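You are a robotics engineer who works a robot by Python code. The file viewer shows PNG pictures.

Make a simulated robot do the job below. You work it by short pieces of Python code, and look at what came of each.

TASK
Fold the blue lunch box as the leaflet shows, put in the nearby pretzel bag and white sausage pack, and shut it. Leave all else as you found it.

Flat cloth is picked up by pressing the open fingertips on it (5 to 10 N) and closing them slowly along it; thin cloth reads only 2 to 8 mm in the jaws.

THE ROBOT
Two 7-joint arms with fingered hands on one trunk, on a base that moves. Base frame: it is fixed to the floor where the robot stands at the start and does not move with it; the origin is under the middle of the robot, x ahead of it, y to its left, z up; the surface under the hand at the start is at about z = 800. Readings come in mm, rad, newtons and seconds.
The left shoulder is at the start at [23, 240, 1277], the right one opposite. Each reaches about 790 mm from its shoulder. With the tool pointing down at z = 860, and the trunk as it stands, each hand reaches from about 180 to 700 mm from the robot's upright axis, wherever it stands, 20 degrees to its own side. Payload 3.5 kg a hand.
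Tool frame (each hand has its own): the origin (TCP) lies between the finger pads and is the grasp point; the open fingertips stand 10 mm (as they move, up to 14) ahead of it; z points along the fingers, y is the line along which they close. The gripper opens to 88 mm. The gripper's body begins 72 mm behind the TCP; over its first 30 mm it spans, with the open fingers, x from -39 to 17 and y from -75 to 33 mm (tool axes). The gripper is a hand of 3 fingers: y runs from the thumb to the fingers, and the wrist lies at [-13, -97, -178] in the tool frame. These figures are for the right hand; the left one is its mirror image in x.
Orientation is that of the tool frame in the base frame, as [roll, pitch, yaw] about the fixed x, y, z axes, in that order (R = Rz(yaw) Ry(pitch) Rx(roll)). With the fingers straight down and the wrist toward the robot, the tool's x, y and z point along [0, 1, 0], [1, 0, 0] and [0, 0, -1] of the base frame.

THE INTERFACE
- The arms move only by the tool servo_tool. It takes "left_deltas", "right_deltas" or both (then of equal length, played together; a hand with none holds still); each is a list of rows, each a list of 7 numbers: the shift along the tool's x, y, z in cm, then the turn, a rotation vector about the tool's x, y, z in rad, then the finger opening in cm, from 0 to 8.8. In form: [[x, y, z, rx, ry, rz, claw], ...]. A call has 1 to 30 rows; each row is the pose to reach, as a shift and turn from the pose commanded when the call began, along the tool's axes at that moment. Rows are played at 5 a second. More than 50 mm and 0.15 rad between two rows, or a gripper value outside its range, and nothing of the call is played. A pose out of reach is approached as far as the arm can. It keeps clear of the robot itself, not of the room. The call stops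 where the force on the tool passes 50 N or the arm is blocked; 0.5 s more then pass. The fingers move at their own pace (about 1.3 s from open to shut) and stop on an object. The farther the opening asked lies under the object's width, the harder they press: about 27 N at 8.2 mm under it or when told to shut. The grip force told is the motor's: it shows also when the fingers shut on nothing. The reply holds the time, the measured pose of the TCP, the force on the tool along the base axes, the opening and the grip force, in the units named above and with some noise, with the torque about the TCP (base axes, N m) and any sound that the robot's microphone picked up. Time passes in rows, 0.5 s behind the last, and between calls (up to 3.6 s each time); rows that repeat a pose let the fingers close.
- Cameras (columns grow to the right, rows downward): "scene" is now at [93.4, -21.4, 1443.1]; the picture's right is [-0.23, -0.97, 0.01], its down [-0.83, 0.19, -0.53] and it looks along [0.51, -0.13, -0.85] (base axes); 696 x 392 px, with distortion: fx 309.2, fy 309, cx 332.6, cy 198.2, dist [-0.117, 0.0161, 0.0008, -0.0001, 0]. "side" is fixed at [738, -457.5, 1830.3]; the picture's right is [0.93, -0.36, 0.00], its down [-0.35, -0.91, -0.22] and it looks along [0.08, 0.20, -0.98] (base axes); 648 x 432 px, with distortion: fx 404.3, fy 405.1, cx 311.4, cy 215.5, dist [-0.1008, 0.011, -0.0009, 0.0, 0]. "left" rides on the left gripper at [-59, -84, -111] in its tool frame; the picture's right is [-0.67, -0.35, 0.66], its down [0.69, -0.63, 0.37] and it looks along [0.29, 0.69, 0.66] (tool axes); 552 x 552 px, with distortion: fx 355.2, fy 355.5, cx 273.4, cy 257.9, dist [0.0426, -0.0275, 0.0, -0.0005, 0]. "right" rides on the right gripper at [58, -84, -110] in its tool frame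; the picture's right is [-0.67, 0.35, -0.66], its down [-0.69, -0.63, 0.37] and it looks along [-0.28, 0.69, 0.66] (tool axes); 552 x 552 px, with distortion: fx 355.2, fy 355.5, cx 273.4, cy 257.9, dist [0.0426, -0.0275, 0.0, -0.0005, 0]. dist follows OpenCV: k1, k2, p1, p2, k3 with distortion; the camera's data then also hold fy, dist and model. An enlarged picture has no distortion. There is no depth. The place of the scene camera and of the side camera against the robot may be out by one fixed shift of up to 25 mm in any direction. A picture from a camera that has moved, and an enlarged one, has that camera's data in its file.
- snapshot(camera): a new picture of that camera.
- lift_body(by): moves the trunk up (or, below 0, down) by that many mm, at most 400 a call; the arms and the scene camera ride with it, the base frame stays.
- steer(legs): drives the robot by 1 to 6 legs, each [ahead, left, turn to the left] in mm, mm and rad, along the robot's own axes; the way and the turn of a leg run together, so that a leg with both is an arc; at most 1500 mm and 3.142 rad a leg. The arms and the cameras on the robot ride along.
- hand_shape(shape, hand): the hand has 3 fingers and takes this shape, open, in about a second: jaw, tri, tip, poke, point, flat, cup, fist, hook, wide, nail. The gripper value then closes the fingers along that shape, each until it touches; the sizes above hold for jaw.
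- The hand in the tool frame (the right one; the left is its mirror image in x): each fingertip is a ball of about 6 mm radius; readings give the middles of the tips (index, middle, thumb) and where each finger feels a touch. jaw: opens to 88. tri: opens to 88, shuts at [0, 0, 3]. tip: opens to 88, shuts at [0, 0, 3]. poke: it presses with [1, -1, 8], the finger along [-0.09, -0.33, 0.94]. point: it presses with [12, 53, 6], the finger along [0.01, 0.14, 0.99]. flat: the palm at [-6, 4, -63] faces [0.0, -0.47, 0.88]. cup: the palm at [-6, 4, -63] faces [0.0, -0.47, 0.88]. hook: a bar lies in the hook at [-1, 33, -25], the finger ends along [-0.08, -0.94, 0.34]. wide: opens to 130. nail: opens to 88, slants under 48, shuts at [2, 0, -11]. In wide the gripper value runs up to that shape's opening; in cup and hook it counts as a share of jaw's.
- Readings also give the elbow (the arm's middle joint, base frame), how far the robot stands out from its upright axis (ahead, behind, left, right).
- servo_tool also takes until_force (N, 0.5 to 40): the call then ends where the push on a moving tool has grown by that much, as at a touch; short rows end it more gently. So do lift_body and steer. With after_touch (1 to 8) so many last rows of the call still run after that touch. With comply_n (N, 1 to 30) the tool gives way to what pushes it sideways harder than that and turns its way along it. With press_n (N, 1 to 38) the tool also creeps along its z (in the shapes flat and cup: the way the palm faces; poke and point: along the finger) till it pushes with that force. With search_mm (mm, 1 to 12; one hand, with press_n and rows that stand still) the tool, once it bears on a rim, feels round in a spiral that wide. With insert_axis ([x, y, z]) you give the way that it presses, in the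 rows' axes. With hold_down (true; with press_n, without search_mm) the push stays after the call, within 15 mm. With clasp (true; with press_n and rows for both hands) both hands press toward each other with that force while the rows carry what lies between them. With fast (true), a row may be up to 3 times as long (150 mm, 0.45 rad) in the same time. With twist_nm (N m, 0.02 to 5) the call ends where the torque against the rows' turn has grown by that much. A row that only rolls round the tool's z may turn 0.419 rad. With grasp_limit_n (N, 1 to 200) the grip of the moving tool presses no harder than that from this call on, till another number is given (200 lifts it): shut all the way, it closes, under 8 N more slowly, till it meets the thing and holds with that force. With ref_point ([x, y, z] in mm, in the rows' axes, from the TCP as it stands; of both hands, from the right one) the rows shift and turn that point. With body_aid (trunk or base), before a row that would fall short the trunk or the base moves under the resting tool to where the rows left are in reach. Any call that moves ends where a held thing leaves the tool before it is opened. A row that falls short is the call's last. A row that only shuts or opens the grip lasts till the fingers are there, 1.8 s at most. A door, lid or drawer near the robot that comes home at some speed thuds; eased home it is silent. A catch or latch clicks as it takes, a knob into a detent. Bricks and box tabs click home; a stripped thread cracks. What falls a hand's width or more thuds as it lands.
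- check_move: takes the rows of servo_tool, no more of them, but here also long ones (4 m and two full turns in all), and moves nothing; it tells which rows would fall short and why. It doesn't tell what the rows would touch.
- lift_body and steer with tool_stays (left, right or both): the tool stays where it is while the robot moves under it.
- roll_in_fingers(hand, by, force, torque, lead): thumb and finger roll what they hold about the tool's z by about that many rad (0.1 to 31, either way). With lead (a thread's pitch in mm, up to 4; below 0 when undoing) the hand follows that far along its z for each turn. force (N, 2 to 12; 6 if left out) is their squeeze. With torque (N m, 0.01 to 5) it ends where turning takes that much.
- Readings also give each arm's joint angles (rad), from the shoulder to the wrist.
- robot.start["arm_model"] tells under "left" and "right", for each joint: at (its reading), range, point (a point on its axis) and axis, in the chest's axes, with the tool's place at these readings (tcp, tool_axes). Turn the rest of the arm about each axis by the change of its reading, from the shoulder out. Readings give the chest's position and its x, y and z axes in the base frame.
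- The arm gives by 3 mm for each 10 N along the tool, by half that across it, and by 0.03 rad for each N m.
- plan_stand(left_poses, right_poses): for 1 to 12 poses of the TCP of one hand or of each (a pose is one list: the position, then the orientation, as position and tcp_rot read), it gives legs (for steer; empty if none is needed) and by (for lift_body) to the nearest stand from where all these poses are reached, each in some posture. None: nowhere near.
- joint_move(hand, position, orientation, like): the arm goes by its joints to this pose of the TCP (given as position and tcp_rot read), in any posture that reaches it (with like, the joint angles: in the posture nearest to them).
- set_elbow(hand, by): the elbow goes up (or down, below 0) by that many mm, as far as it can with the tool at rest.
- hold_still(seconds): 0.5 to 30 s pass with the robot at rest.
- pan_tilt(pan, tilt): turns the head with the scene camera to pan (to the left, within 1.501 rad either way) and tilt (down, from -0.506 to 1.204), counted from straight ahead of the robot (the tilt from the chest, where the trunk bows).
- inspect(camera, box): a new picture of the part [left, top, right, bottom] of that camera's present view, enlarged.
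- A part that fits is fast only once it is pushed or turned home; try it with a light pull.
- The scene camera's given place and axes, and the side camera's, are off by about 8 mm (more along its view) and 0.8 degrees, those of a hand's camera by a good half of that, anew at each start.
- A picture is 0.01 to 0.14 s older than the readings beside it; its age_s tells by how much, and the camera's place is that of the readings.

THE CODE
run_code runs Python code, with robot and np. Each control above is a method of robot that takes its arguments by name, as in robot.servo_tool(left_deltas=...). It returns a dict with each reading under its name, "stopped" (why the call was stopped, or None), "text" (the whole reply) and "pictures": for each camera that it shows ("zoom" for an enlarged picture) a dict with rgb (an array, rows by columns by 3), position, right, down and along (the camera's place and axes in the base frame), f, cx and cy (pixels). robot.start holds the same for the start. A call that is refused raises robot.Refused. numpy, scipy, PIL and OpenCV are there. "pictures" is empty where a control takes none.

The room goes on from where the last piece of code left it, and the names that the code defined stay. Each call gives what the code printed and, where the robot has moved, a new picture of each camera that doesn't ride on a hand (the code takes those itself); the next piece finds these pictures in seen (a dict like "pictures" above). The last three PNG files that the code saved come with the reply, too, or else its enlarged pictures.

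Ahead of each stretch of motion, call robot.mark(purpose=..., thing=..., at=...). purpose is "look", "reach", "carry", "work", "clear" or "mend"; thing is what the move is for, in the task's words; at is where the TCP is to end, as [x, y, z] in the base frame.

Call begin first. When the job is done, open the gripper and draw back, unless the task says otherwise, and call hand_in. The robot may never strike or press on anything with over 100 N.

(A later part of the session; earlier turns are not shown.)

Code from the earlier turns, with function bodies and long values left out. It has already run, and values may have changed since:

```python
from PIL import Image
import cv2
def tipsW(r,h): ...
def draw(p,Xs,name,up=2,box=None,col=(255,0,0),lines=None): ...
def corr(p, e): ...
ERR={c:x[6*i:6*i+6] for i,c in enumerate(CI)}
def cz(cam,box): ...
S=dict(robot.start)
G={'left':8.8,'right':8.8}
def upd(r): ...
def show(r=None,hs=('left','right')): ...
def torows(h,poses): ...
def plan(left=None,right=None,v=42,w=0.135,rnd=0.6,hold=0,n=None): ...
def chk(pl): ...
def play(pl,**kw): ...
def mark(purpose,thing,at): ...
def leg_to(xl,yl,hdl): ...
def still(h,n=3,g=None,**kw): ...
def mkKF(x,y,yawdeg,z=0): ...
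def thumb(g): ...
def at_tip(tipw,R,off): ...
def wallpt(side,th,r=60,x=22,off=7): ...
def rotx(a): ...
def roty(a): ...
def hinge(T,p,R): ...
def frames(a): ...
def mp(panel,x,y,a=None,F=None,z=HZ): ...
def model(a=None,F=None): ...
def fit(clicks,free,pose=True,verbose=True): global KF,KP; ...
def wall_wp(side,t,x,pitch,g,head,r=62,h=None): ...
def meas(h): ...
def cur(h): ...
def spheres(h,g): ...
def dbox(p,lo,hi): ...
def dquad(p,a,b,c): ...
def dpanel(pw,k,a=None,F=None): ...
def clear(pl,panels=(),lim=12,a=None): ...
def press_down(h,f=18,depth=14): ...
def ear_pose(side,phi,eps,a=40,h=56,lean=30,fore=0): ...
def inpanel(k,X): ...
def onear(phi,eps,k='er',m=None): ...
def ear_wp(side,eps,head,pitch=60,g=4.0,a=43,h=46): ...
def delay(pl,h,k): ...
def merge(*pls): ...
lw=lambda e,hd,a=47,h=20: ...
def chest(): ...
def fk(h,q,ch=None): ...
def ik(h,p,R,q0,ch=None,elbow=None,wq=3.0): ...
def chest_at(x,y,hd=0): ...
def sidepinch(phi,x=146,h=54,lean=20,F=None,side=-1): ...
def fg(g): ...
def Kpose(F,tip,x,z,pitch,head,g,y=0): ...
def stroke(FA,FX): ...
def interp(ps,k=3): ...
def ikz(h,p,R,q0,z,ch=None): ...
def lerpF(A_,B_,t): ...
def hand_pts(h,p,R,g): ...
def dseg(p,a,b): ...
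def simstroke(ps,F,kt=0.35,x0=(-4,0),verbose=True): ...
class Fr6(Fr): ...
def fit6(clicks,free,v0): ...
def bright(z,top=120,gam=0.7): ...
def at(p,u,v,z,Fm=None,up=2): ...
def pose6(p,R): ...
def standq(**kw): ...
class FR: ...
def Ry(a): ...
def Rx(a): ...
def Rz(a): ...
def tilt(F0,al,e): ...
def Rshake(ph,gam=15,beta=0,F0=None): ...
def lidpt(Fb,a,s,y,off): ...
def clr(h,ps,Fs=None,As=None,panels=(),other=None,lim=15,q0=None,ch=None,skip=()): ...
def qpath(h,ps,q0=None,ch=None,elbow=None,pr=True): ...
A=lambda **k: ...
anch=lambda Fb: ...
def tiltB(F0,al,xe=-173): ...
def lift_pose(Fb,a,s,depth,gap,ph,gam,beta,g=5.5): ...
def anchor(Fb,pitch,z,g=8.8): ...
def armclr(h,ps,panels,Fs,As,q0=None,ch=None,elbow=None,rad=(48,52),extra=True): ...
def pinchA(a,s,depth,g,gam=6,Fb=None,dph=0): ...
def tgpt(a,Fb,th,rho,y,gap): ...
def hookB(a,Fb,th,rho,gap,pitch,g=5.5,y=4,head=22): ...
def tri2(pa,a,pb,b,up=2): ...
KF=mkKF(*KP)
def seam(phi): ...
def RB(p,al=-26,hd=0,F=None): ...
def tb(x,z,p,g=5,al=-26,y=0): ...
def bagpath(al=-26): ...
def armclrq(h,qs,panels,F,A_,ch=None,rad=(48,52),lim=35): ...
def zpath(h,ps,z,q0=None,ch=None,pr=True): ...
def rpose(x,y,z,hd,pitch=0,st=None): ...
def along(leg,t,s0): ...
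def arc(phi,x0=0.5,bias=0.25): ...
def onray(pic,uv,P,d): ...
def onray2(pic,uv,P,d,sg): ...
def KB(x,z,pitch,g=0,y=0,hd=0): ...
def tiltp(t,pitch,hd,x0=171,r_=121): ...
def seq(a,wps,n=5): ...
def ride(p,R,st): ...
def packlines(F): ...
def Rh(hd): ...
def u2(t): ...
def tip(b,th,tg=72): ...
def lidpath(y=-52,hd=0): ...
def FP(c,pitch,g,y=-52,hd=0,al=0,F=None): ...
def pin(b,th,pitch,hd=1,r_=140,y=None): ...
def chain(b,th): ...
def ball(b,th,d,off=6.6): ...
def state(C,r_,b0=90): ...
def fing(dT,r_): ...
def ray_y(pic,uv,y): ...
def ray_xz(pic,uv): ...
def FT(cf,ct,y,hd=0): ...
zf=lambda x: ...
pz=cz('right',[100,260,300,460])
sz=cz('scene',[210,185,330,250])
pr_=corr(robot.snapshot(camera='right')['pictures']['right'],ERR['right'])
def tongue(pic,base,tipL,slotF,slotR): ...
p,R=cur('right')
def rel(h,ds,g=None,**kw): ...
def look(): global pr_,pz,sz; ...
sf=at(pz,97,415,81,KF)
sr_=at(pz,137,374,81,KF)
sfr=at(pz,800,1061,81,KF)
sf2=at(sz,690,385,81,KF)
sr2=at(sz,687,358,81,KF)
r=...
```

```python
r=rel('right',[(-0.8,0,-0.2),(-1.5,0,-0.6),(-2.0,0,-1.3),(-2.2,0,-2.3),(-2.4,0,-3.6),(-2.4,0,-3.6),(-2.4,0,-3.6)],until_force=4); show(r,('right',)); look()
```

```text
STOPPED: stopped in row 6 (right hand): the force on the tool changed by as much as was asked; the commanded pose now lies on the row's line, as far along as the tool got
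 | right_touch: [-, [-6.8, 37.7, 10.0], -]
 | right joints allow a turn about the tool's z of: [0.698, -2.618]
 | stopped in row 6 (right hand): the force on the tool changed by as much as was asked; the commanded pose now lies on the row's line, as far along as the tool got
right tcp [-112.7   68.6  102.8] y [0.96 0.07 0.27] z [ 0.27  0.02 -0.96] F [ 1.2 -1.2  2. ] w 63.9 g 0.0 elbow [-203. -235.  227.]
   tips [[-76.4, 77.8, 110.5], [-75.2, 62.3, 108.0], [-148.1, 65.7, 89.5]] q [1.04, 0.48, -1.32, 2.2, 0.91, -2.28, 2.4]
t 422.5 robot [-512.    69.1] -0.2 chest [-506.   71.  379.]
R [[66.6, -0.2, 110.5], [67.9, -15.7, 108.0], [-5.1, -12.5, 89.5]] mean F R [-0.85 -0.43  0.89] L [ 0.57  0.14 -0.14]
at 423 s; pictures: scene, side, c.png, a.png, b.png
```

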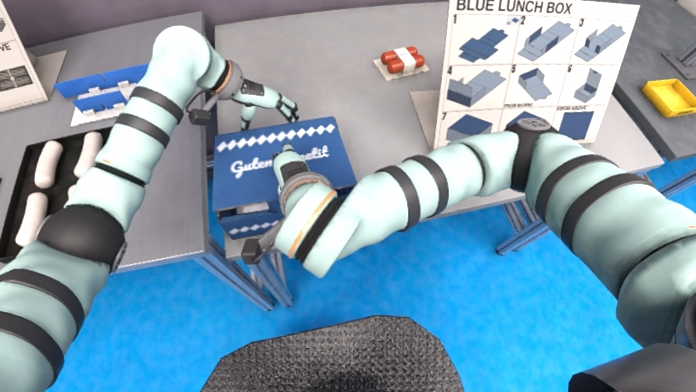

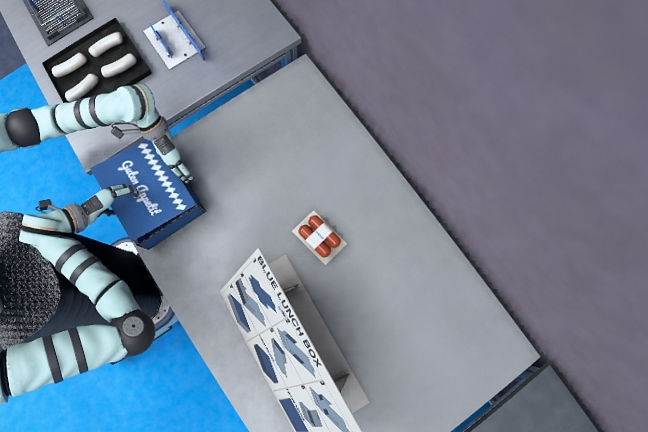

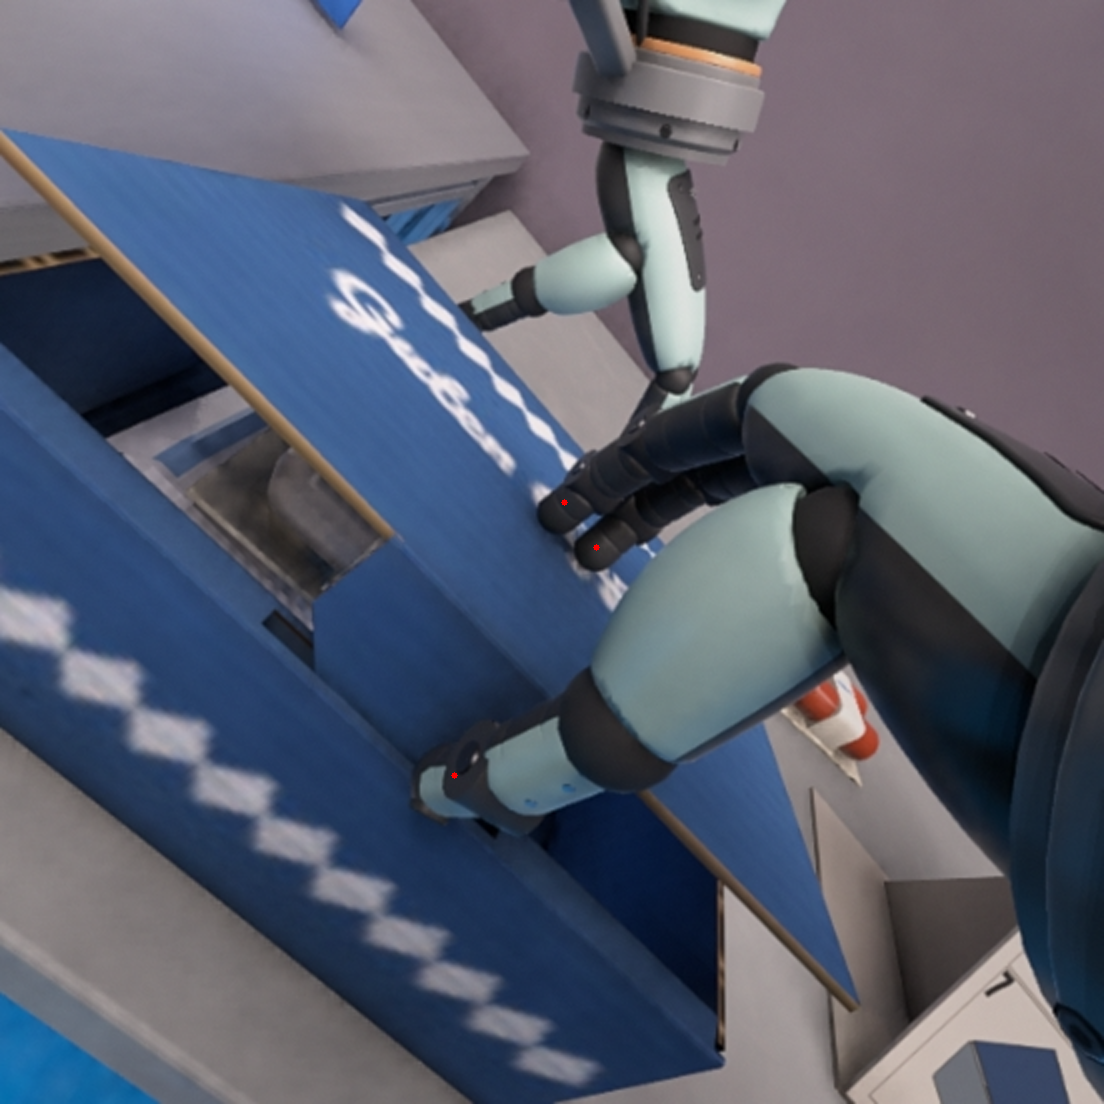

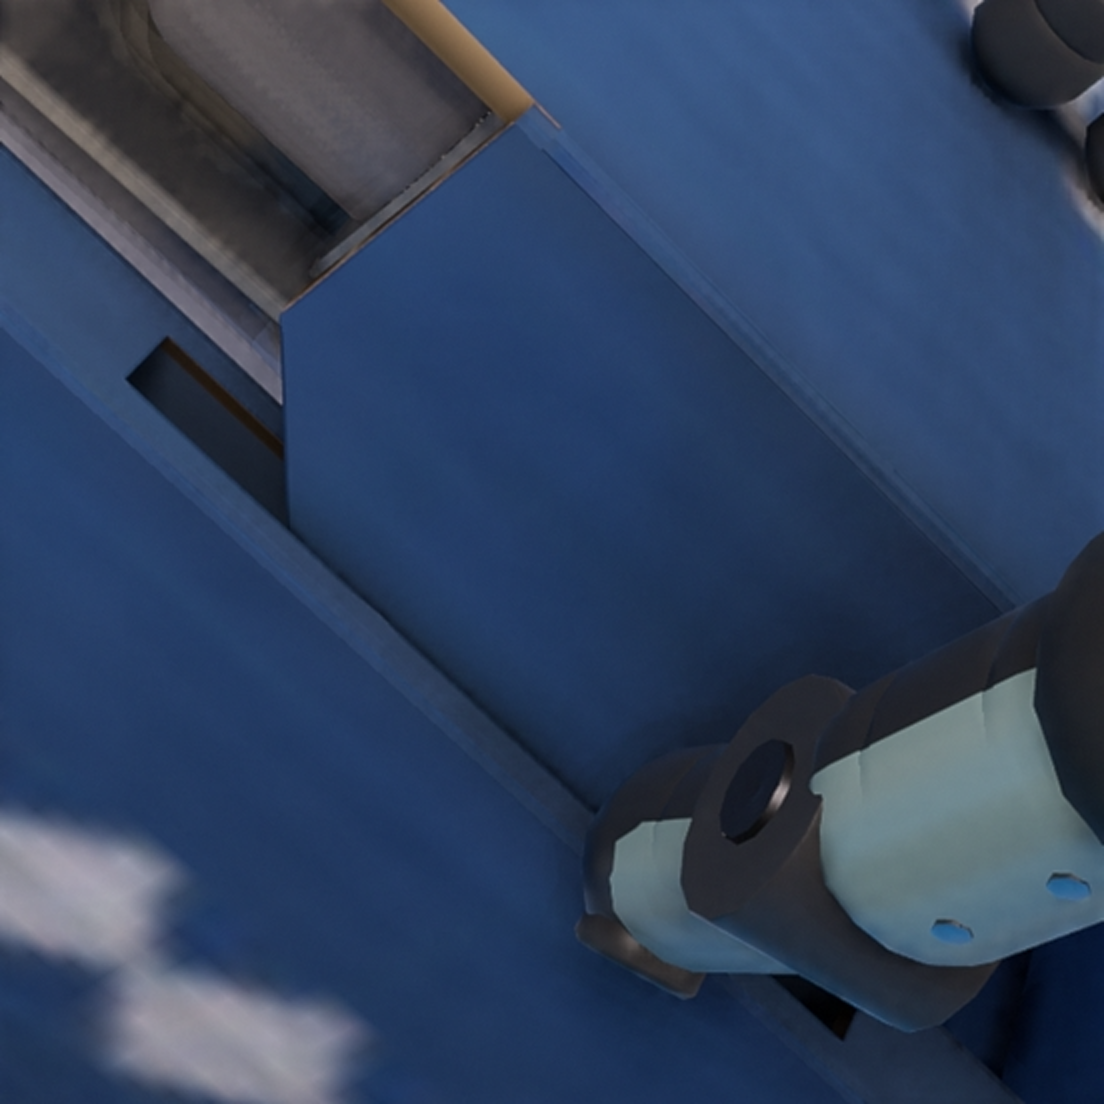

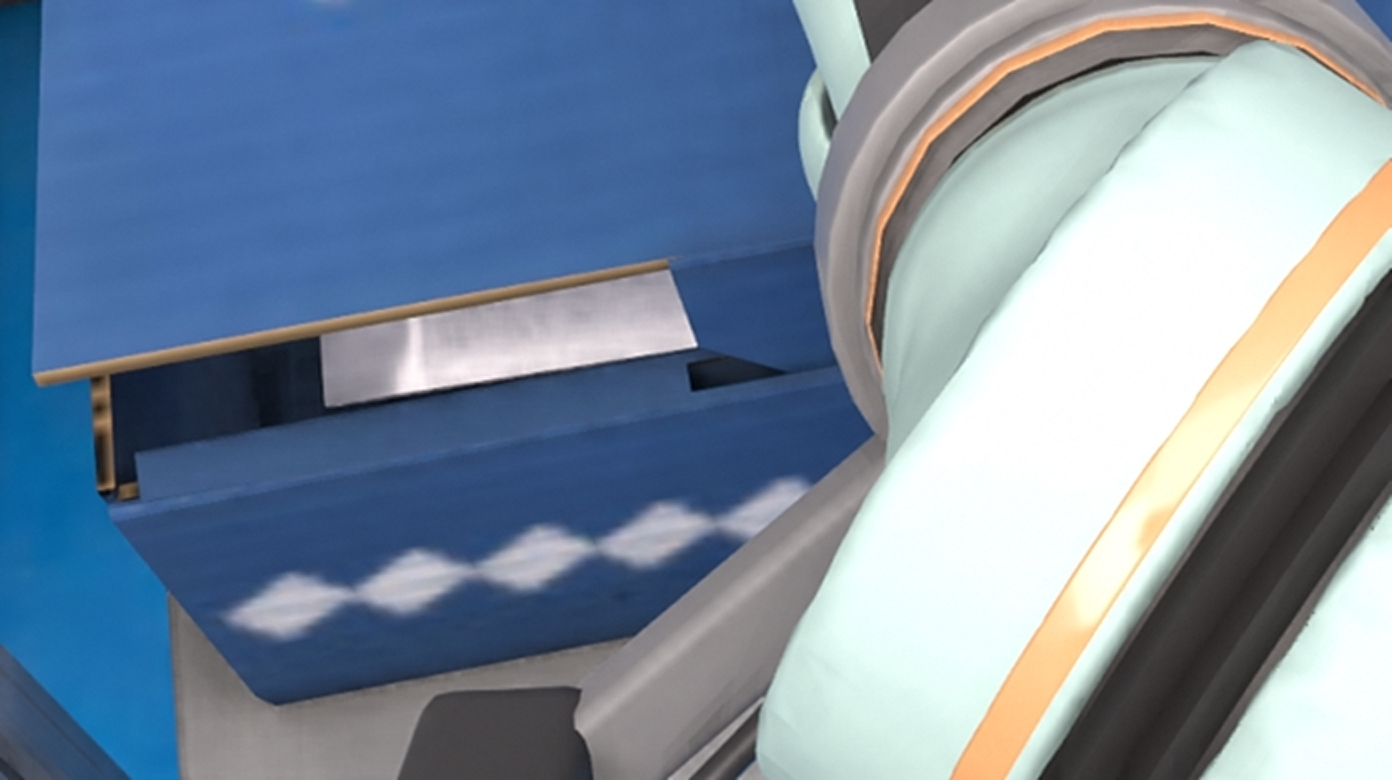

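```python
p,R=cur('right'); mark('work','blue lunch box lid',p+KF.R@[-42,3,-20])
r=rel('right',[(-4,0,0.5),(-9,0,0.8),(-14,0.5,0.3),(-19,1,-1.2),(-24,1.5,-3.2),(-29,2,-5.7),(-34,2.5,-8.5),(-38,3,-11.5),(-41,3,-14.5),(-42,3,-17),(-42,3,-19),(-42,3,-20.5),(-42,3,-22)],until_force=9); show(r); look()
```

```text
STOPPED: stopped in row 6 (right hand): the force on the tool changed by as much as was asked; the commanded pose now lies on the row's line, as far along as the tool got
 | right_touch: [[4.9, 34.2, 7.4], [-5.7, 39.0, 10.2], -]
 | right joints allow a turn about the tool's z of: [0.698, -2.443]
 | stopped in row 6 (right hand): the force on the tool changed by as much as was asked; the commanded pose now lies on the row's line, as far along as the tool got
left tcp [44.5 89.3 64.1] y [ 0.05 -1.   -0.01] z [-0.    0.01 -1.  ] F [ 0.1 -0.1 -0.2] w 80.3 g 0.0 elbow [-204.  316.  210.]
   tips [[42.0, 41.1, 62.0], [56.3, 41.3, 59.7], [42.6, 137.9, 63.4]] q [0.99, 0.22, -0.41, 1.07, 1.6, -1.7, -0.46]
right tcp [-134.2   72.4  102.4] y [0.96 0.07 0.28] z [ 0.28  0.02 -0.96] F [ 3.7 -0.4  6.6] w 65.2 g 0.0 elbow [-218. -224.  204.]
   tips [[-98.6, 80.2, 110.7], [-95.8, 65.5, 112.1], [-169.0, 69.5, 90.4]] q [0.98, 0.44, -1.32, 2.24, 0.91, -2.41, 2.45]
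t 424.4 robot [-512.    69.1] -0.2 chest [-506.   71.  379.]
R [[44.4, 2.2, 110.7], [47.2, -12.5, 112.1], [-26.0, -8.8, 90.4]] mean F R [-0.85 -0.43  0.89] L [ 0.57  0.14 -0.14]
at 424 s; pictures: scene, side, c.png, a.png, b.png
```

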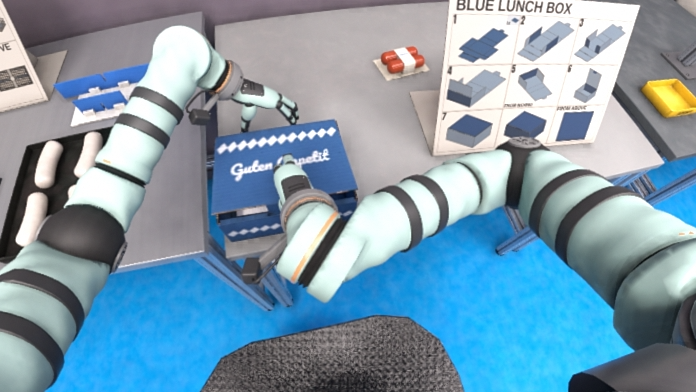

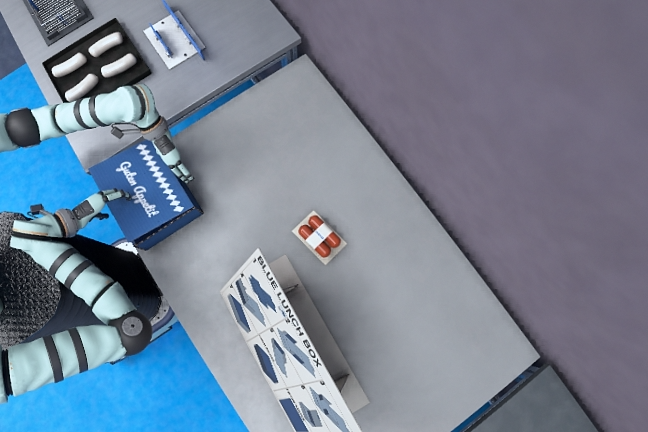

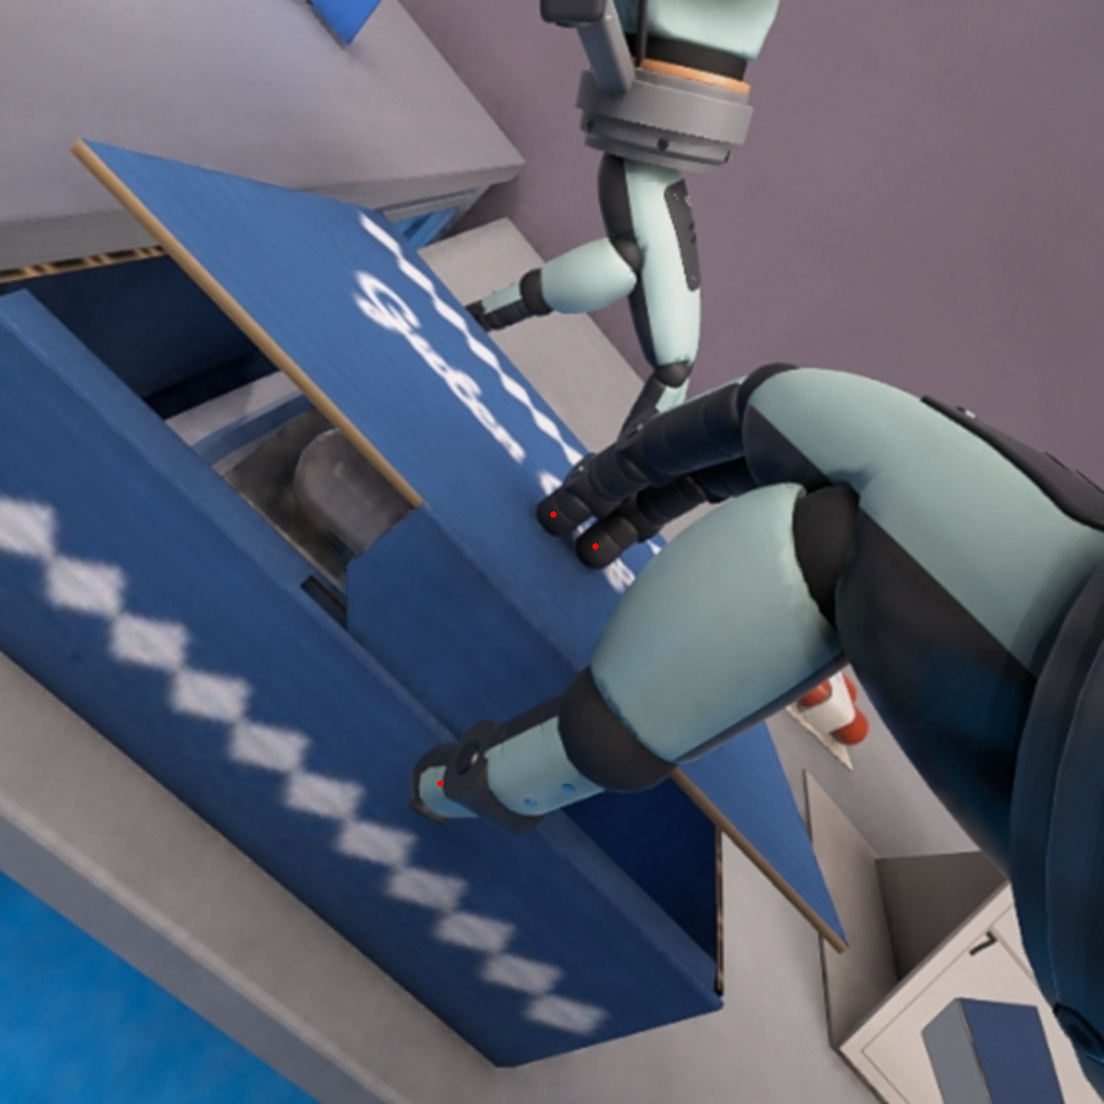

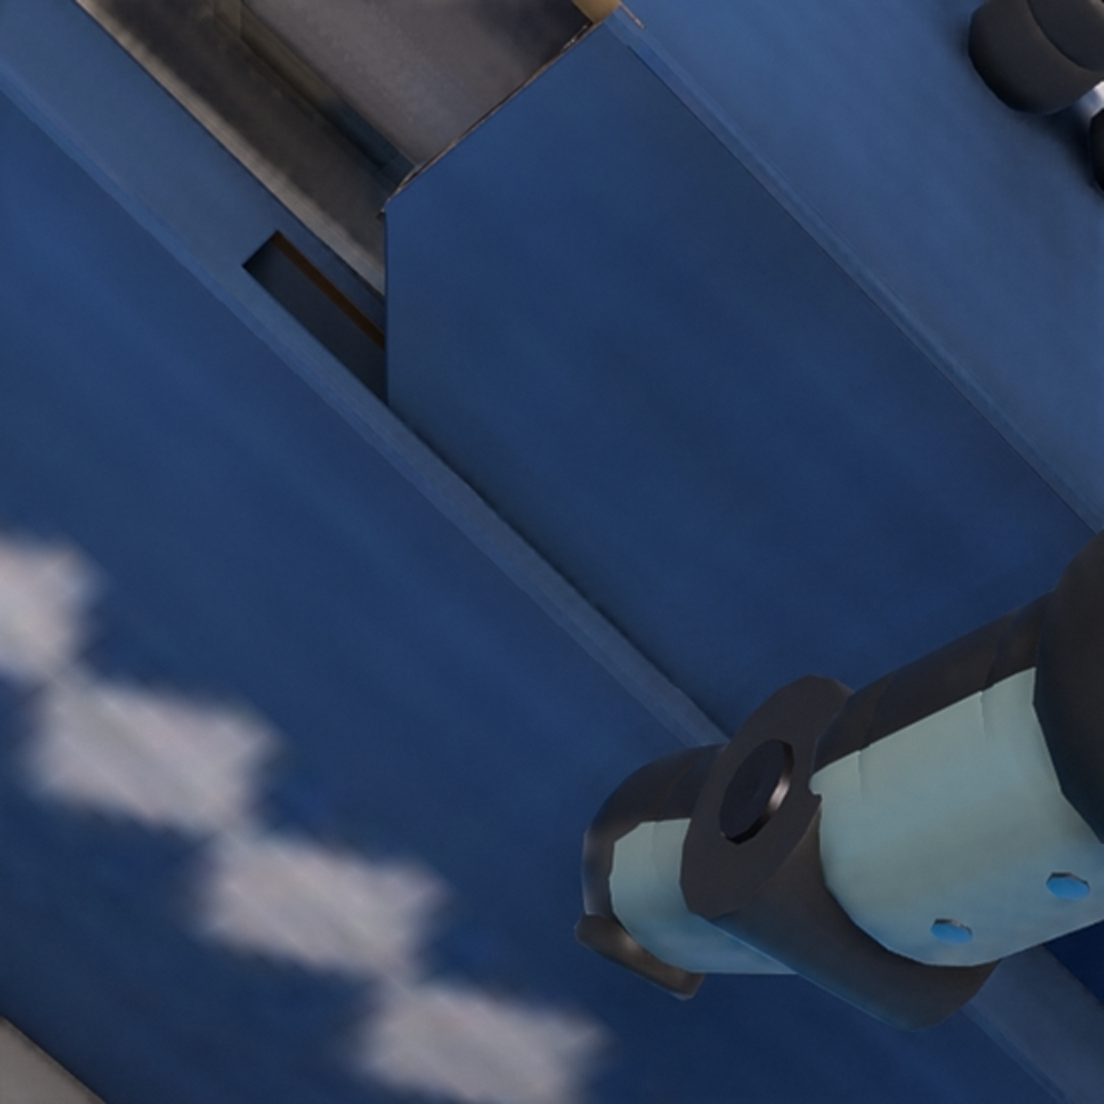

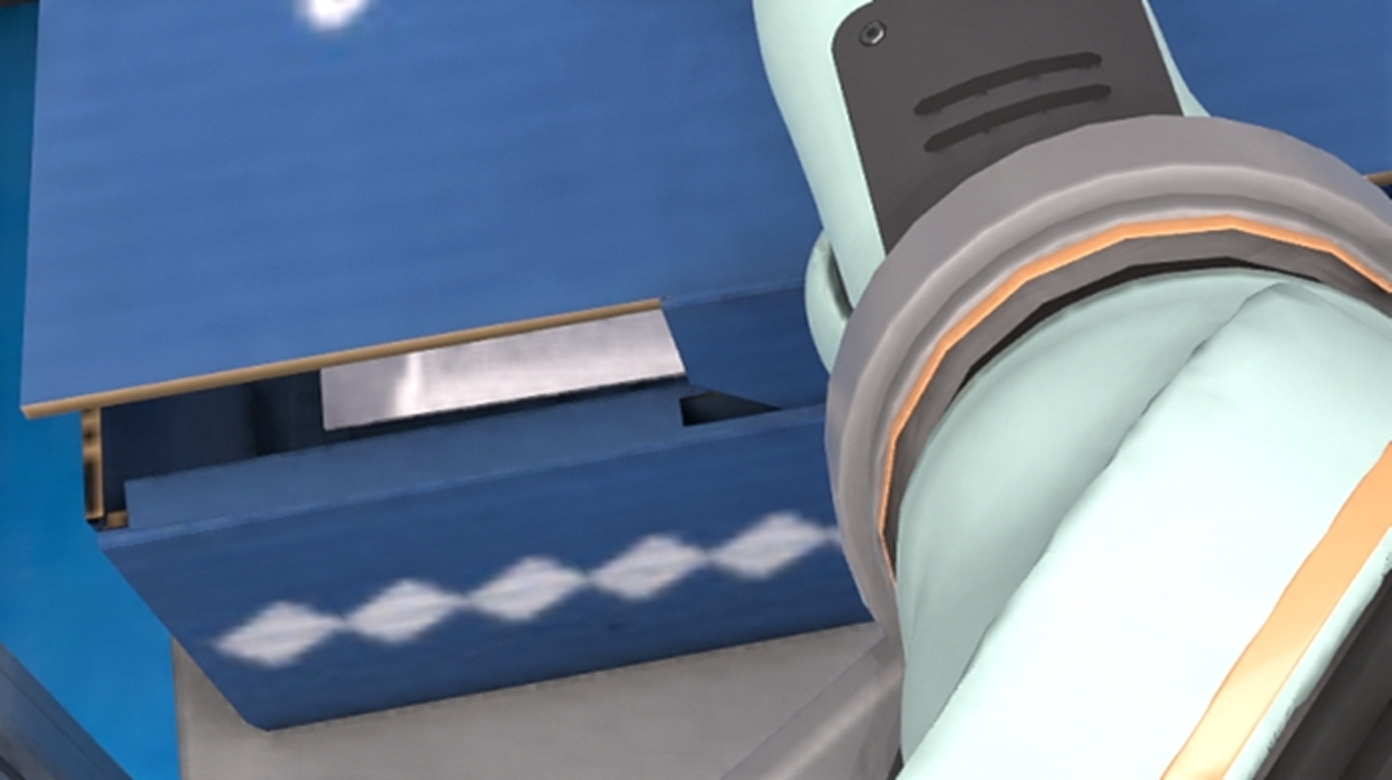

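```python
sf=at(pz,243,266,81,KF); sr_=at(pz,277,231,81,KF); ch_=at(pz,388,403,81,KF); print(sf.round(1),sr_.round(1),'chamfer meets front edge',(ch_-sf).round(1))
for z in (112,113,114,115,116): print('base',z,(at(pz,607,22,z,KF)-sf).round(1))
for z in (91,92,93,94): print('shoulder',z,(at(pz,386,205,z,KF)-sf).round(1))
z2=cz('right',[140,275,200,335]); draw(bright(z2,140) if False else z2,[],'a.png',2)
im=np.asarray(z2['rgb']).astype(float); im=np.clip((im/110)**0.7*255,0,255).astype(np.uint8); Image.fromarray(cv2.resize(im,None,fx=2,fy=2)).save('a.png')
pd_=cz('side',[90,190,210,265]); draw(pd_,[],'b.png',2)
```

```text
[-4.5 33.8 81. ] [ 0.1 33.7 81. ] chamfer meets front edge [  0.  -13.4   0. ]
base 112 [ 4.8 -3.6 31. ]
base 113 [ 3.3 -3.4 32. ]
base 114 [ 1.8 -3.3 33. ]
base 115 [ 0.3 -3.1 34. ]
base 116 [-1.2 -2.9 35. ]
shoulder 91 [ 2.6 -3.3 10. ]
shoulder 92 [ 1.4 -3.1 11. ]
shoulder 93 [ 0.3 -3.  12. ]
shoulder 94 [-0.9 -2.9 13. ]
at 424 s; pictures: a.png, b.png
```

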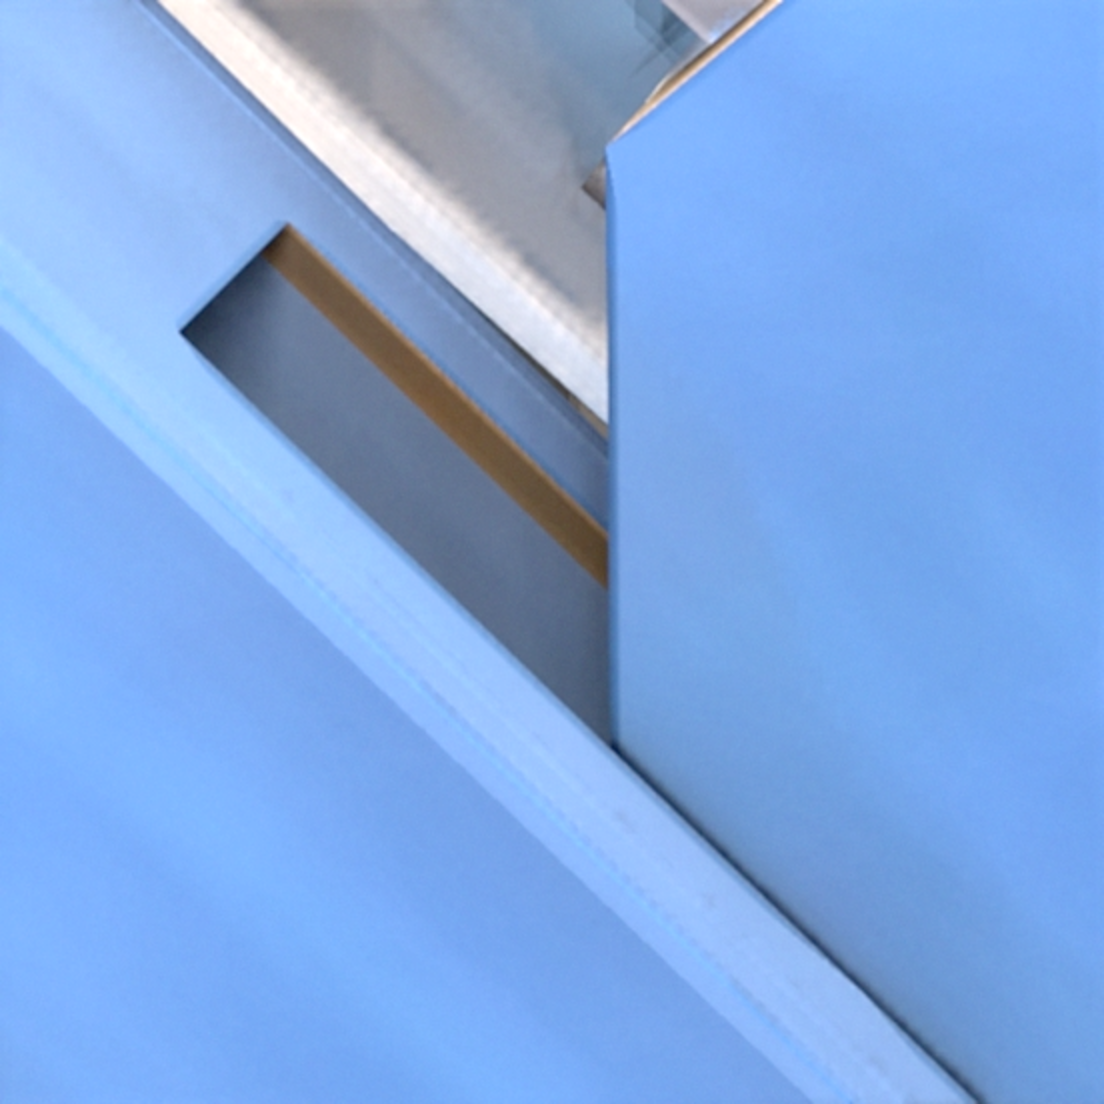

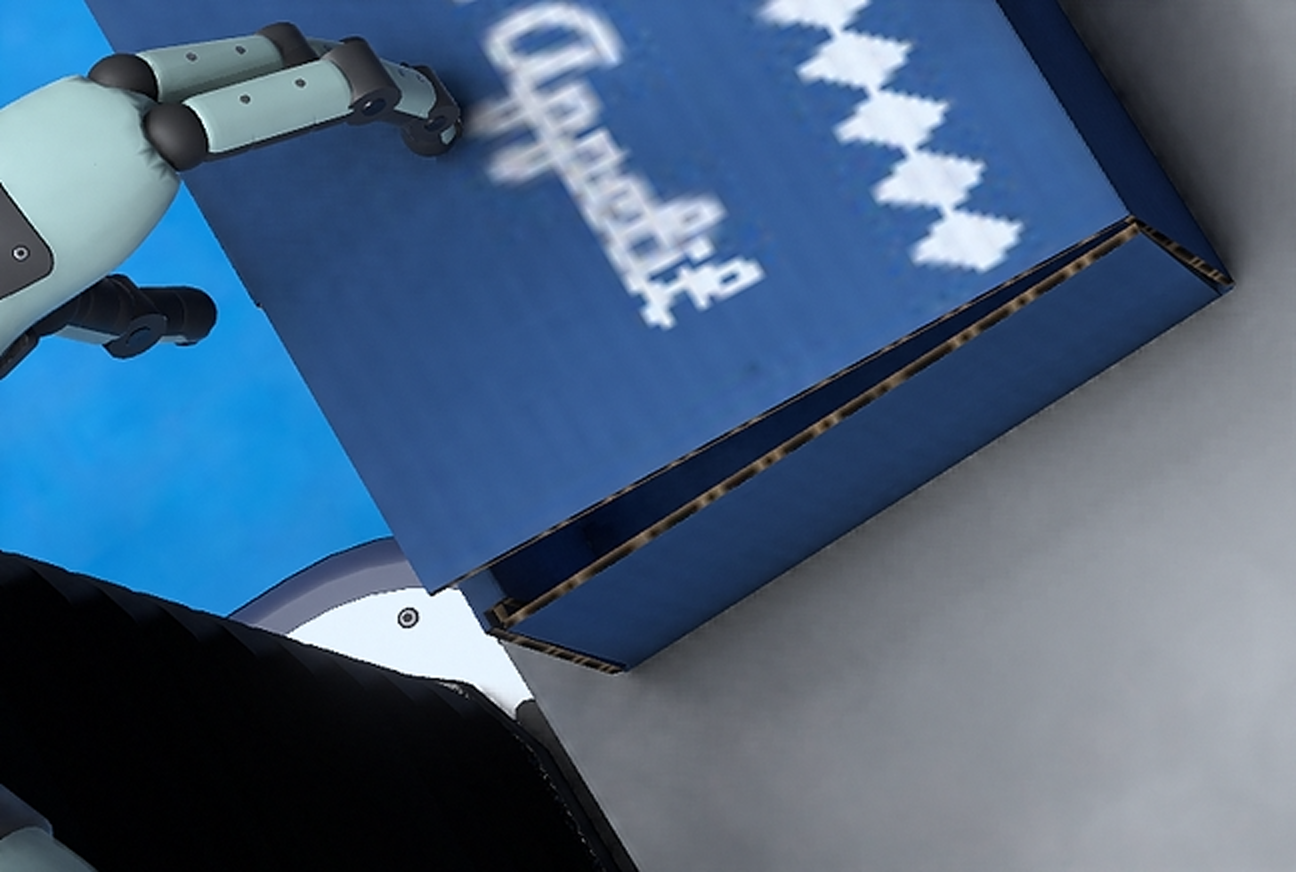

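```python
p,R=cur('right'); mark('work','blue lunch box lid',p+KF.R@[0,0,-20])
r=rel('right',[(min(1.0,0.4*i)-0.06*z,0,-z) for i,z in enumerate((0.7,1.5,2.5,3.5,4.5,6,8,10,12.5,15,17.5,19.5,21,22.5))],until_force=14); show(r); look()
```

```text
STOPPED: stopped in row 8 (right hand): the force on the tool changed by as much as was asked; the commanded pose now lies on the row's line, as far along as the tool got
 | right_touch: [-, [-5.3, 34.7, 9.9], -]
 | right joints allow a turn about the tool's z of: [0.698, -2.443]
 | stopped in row 8 (right hand): the force on the tool changed by as much as was asked; the commanded pose now lies on the row's line, as far along as the tool got
left tcp [44.3 89.4 64.5] y [ 0.05 -1.   -0.01] z [-0.    0.01 -1.  ] F [ 0.4 -0.4  0.2] w 80.3 g 0.1 elbow [-204.  316.  210.]
   tips [[41.8, 41.3, 62.3], [56.2, 41.4, 60.1], [42.4, 138.1, 63.8]] q [0.99, 0.22, -0.41, 1.07, 1.61, -1.7, -0.46]
right tcp [-131.7   71.9  102.9] y [0.95 0.07 0.29] z [ 0.29  0.01 -0.96] F [1.3 0.6 8. ] w 62.8 g 0.1 elbow [-217. -230.  200.]
   tips [[-95.7, 81.3, 113.1], [-97.0, 66.1, 111.4], [-166.9, 69.2, 91.1]] q [0.97, 0.44, -1.31, 2.24, 0.9, -2.41, 2.44]
t 426.4 robot [-512.    69.1] -0.2 chest [-506.   71.  379.]
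R [[47.2, 3.3, 113.1], [46.0, -12.0, 111.4], [-23.9, -9.1, 91.1]] mean F R [-0.85 -0.43  0.89] L [ 0.57  0.14 -0.14]
at 426 s; pictures: scene, side, c.png, a.png, b.png
```

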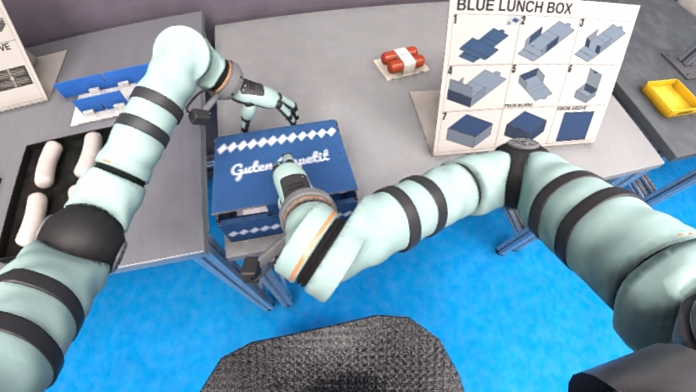

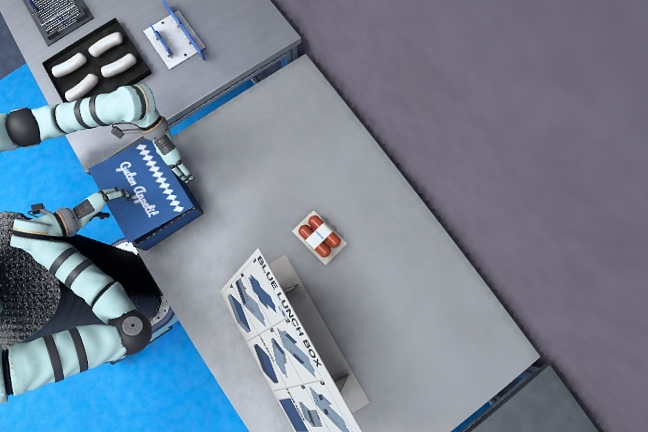

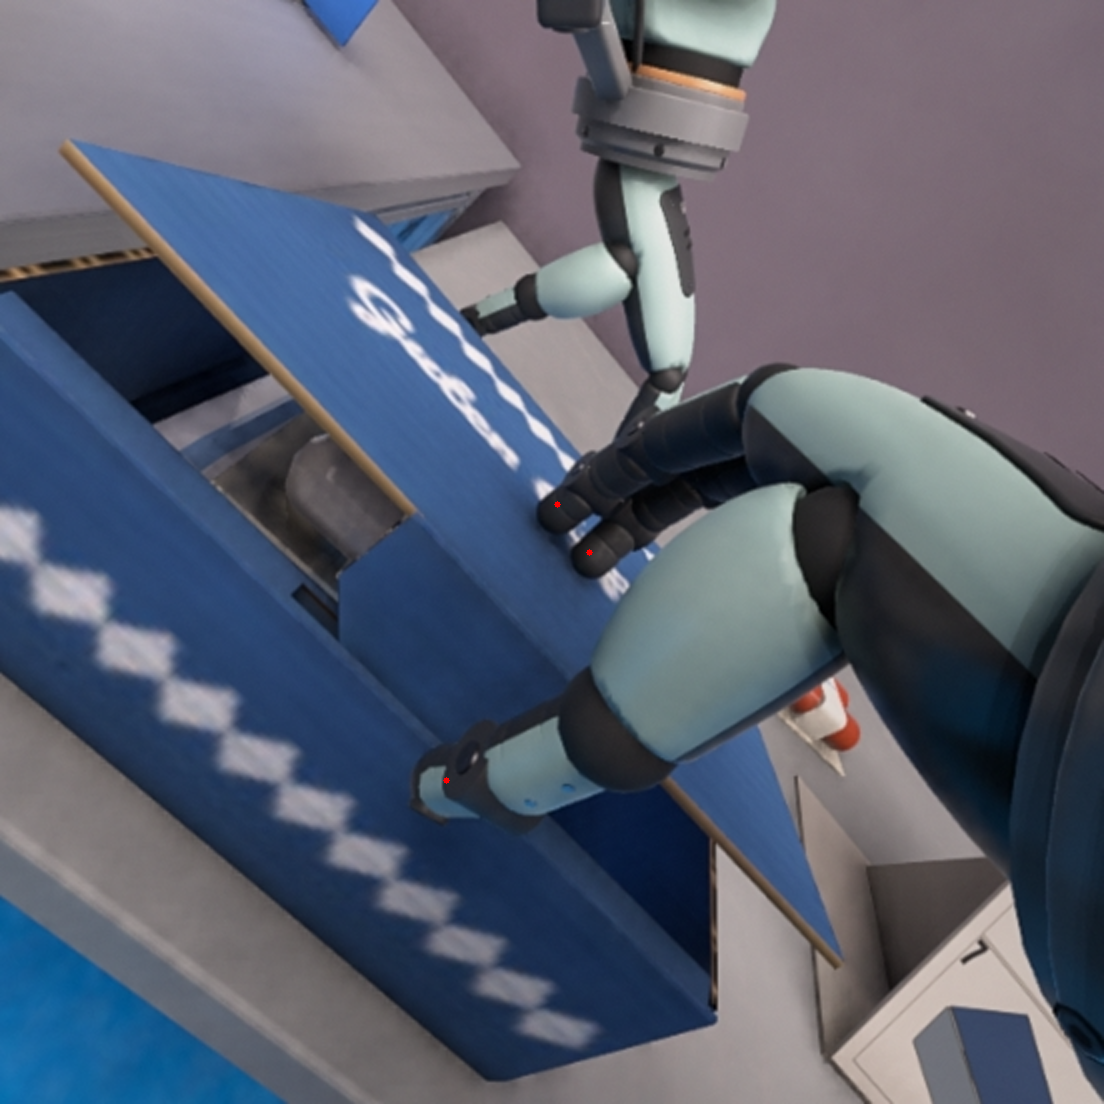

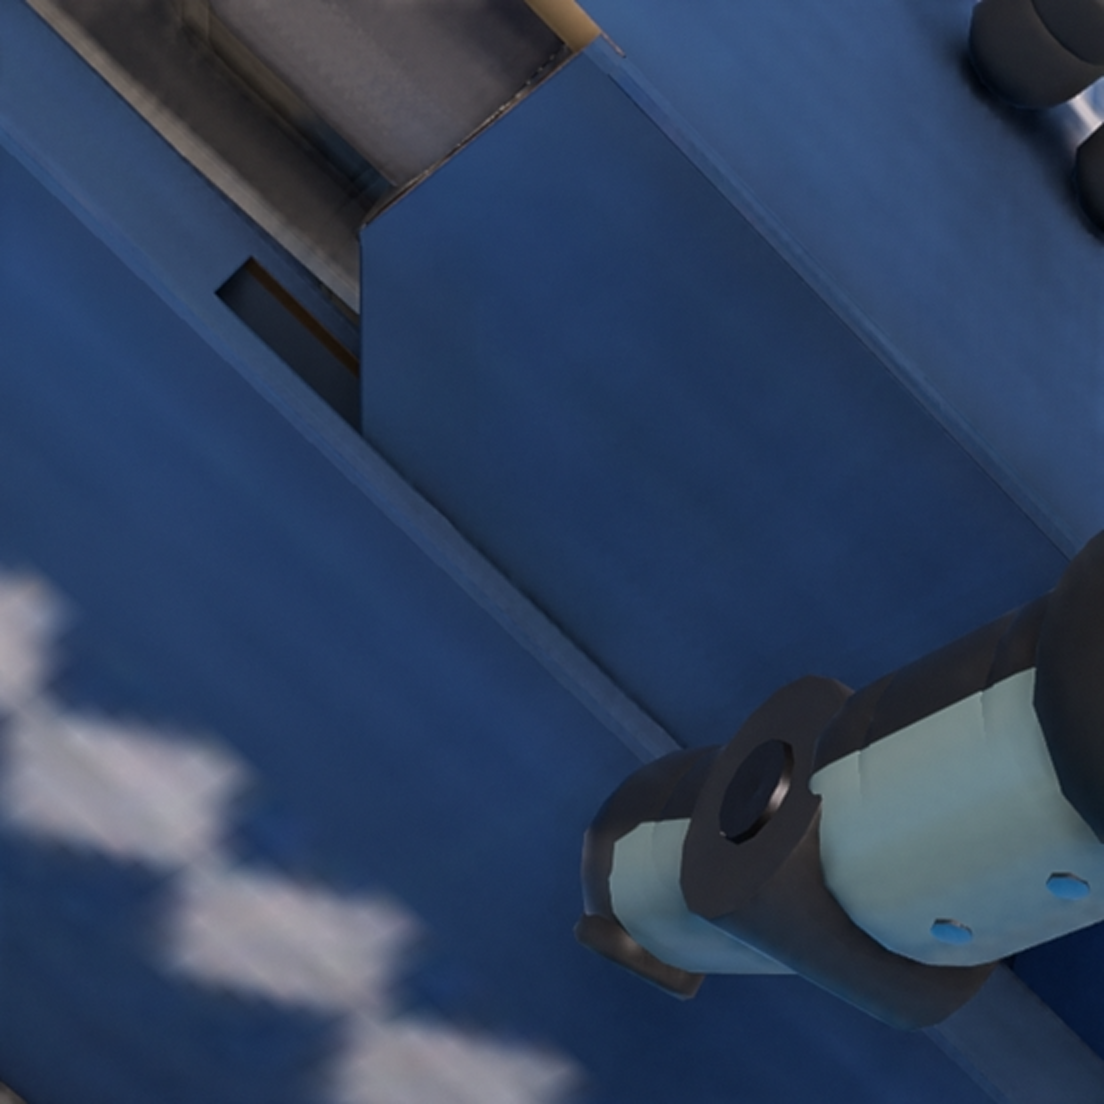

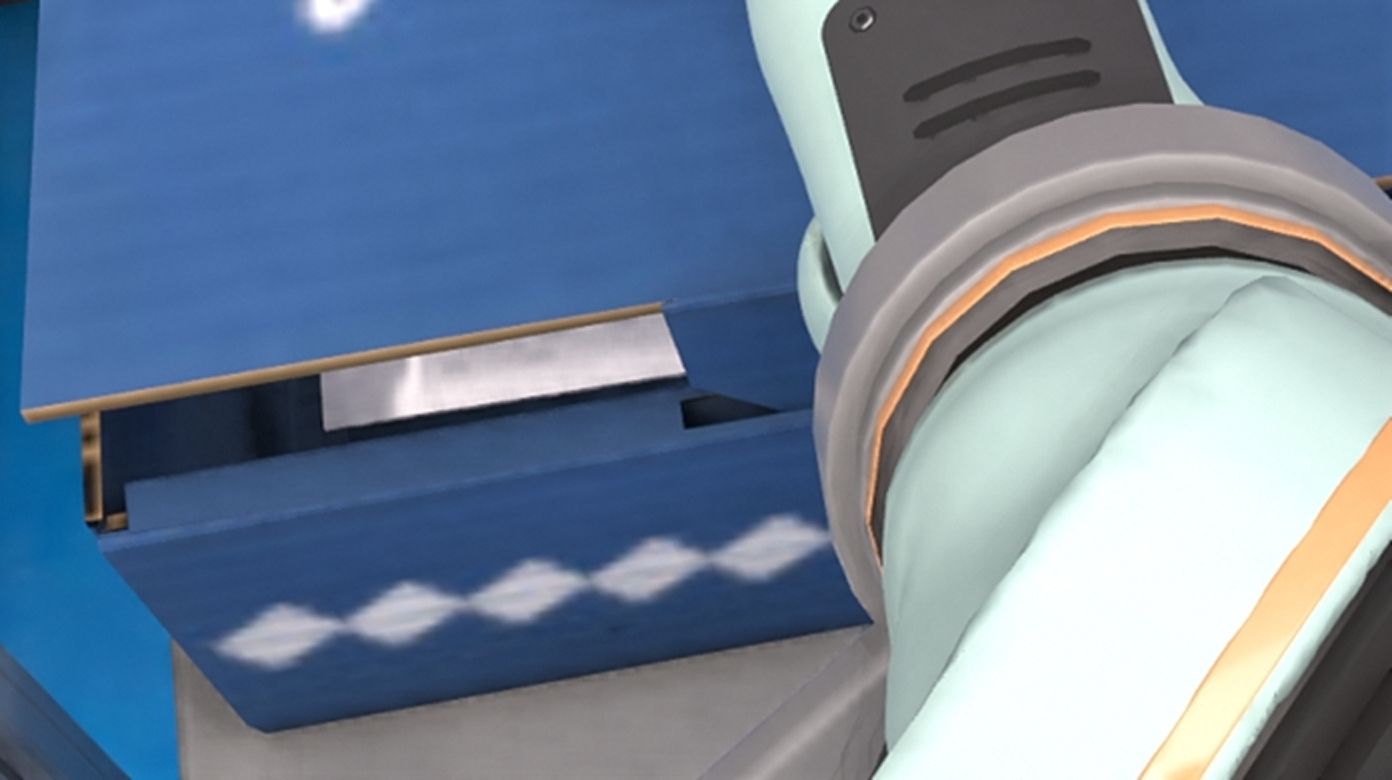

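```python
def relp(h,ds,rx=None,g=None,**kw):
    p,R=cur(h); g=G[h] if g is None else g; rx=rx or [0]*len(ds)
    rows=[list((KF.R@np.array(d,float))@R/10)+[a,0,0,g] for d,a in zip(ds,rx)]
    if 'press_n' in kw: kw['insert_axis']=[float(v) for v in np.array([0,0,-1.])@R]
    r=upd(robot.servo_tool(**{h+'_deltas':rows},**kw)); return r
p,R=meas('right'); print('thumb',KF.l(p+R@thumb(6.23)).round(1))
mark('mend','blue lunch box lid tongue',p+KF.R@[13,0,0])
xs=[0,2.5,5.5,8.5,11,12.5,12.5,12.5]
r=relp('right',[(x,0,1.2-0.18*x) for x in xs],rx=[0.004*x for x in xs],ref_point=[-2,37,3],press_n=2.5); show(r,('right',)); look()
p,R=meas('right'); print('thumb',KF.l(p+R@thumb(6.23)).round(1))
```

```text
thumb [-23.7  -8.8  92.5]
 | left_mean force: [0.17, 0.03, 0.34]
 | right_mean force: [-0.55, 0.02, 0.75]
 | right_touch: [[6.2, 34.4, 7.4], [-4.7, 38.7, 9.9], [-0.7, -32.7, 4.8]]
 | right joints allow a turn about the tool's z of: [0.349, -1.571]
right tcp [-120.7   71.1  104.3] y [0.97 0.07 0.22] z [ 0.22  0.01 -0.98] F [-0.5  0.2  0.3] w 64.4 g 0.1 elbow [-212. -233.  215.]
   tips [[-84.2, 80.5, 109.5], [-82.6, 65.2, 109.0], [-156.8, 68.0, 92.8]] q [1.0, 0.45, -1.26, 2.2, 0.97, -2.33, 2.37]
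t 428.6 robot [-512.    69.1] -0.2 chest [-506.   71.  379.]
R [[58.8, 2.5, 109.5], [60.4, -12.8, 109.0], [-13.8, -10.3, 92.8]] mean F R [-0.53  0.15  0.75] L [ 0.17 -0.01  0.34]
thumb [-13.4  -9.9  94.3]
at 429 s; pictures: scene, side, c.png, a.png, b.png
```

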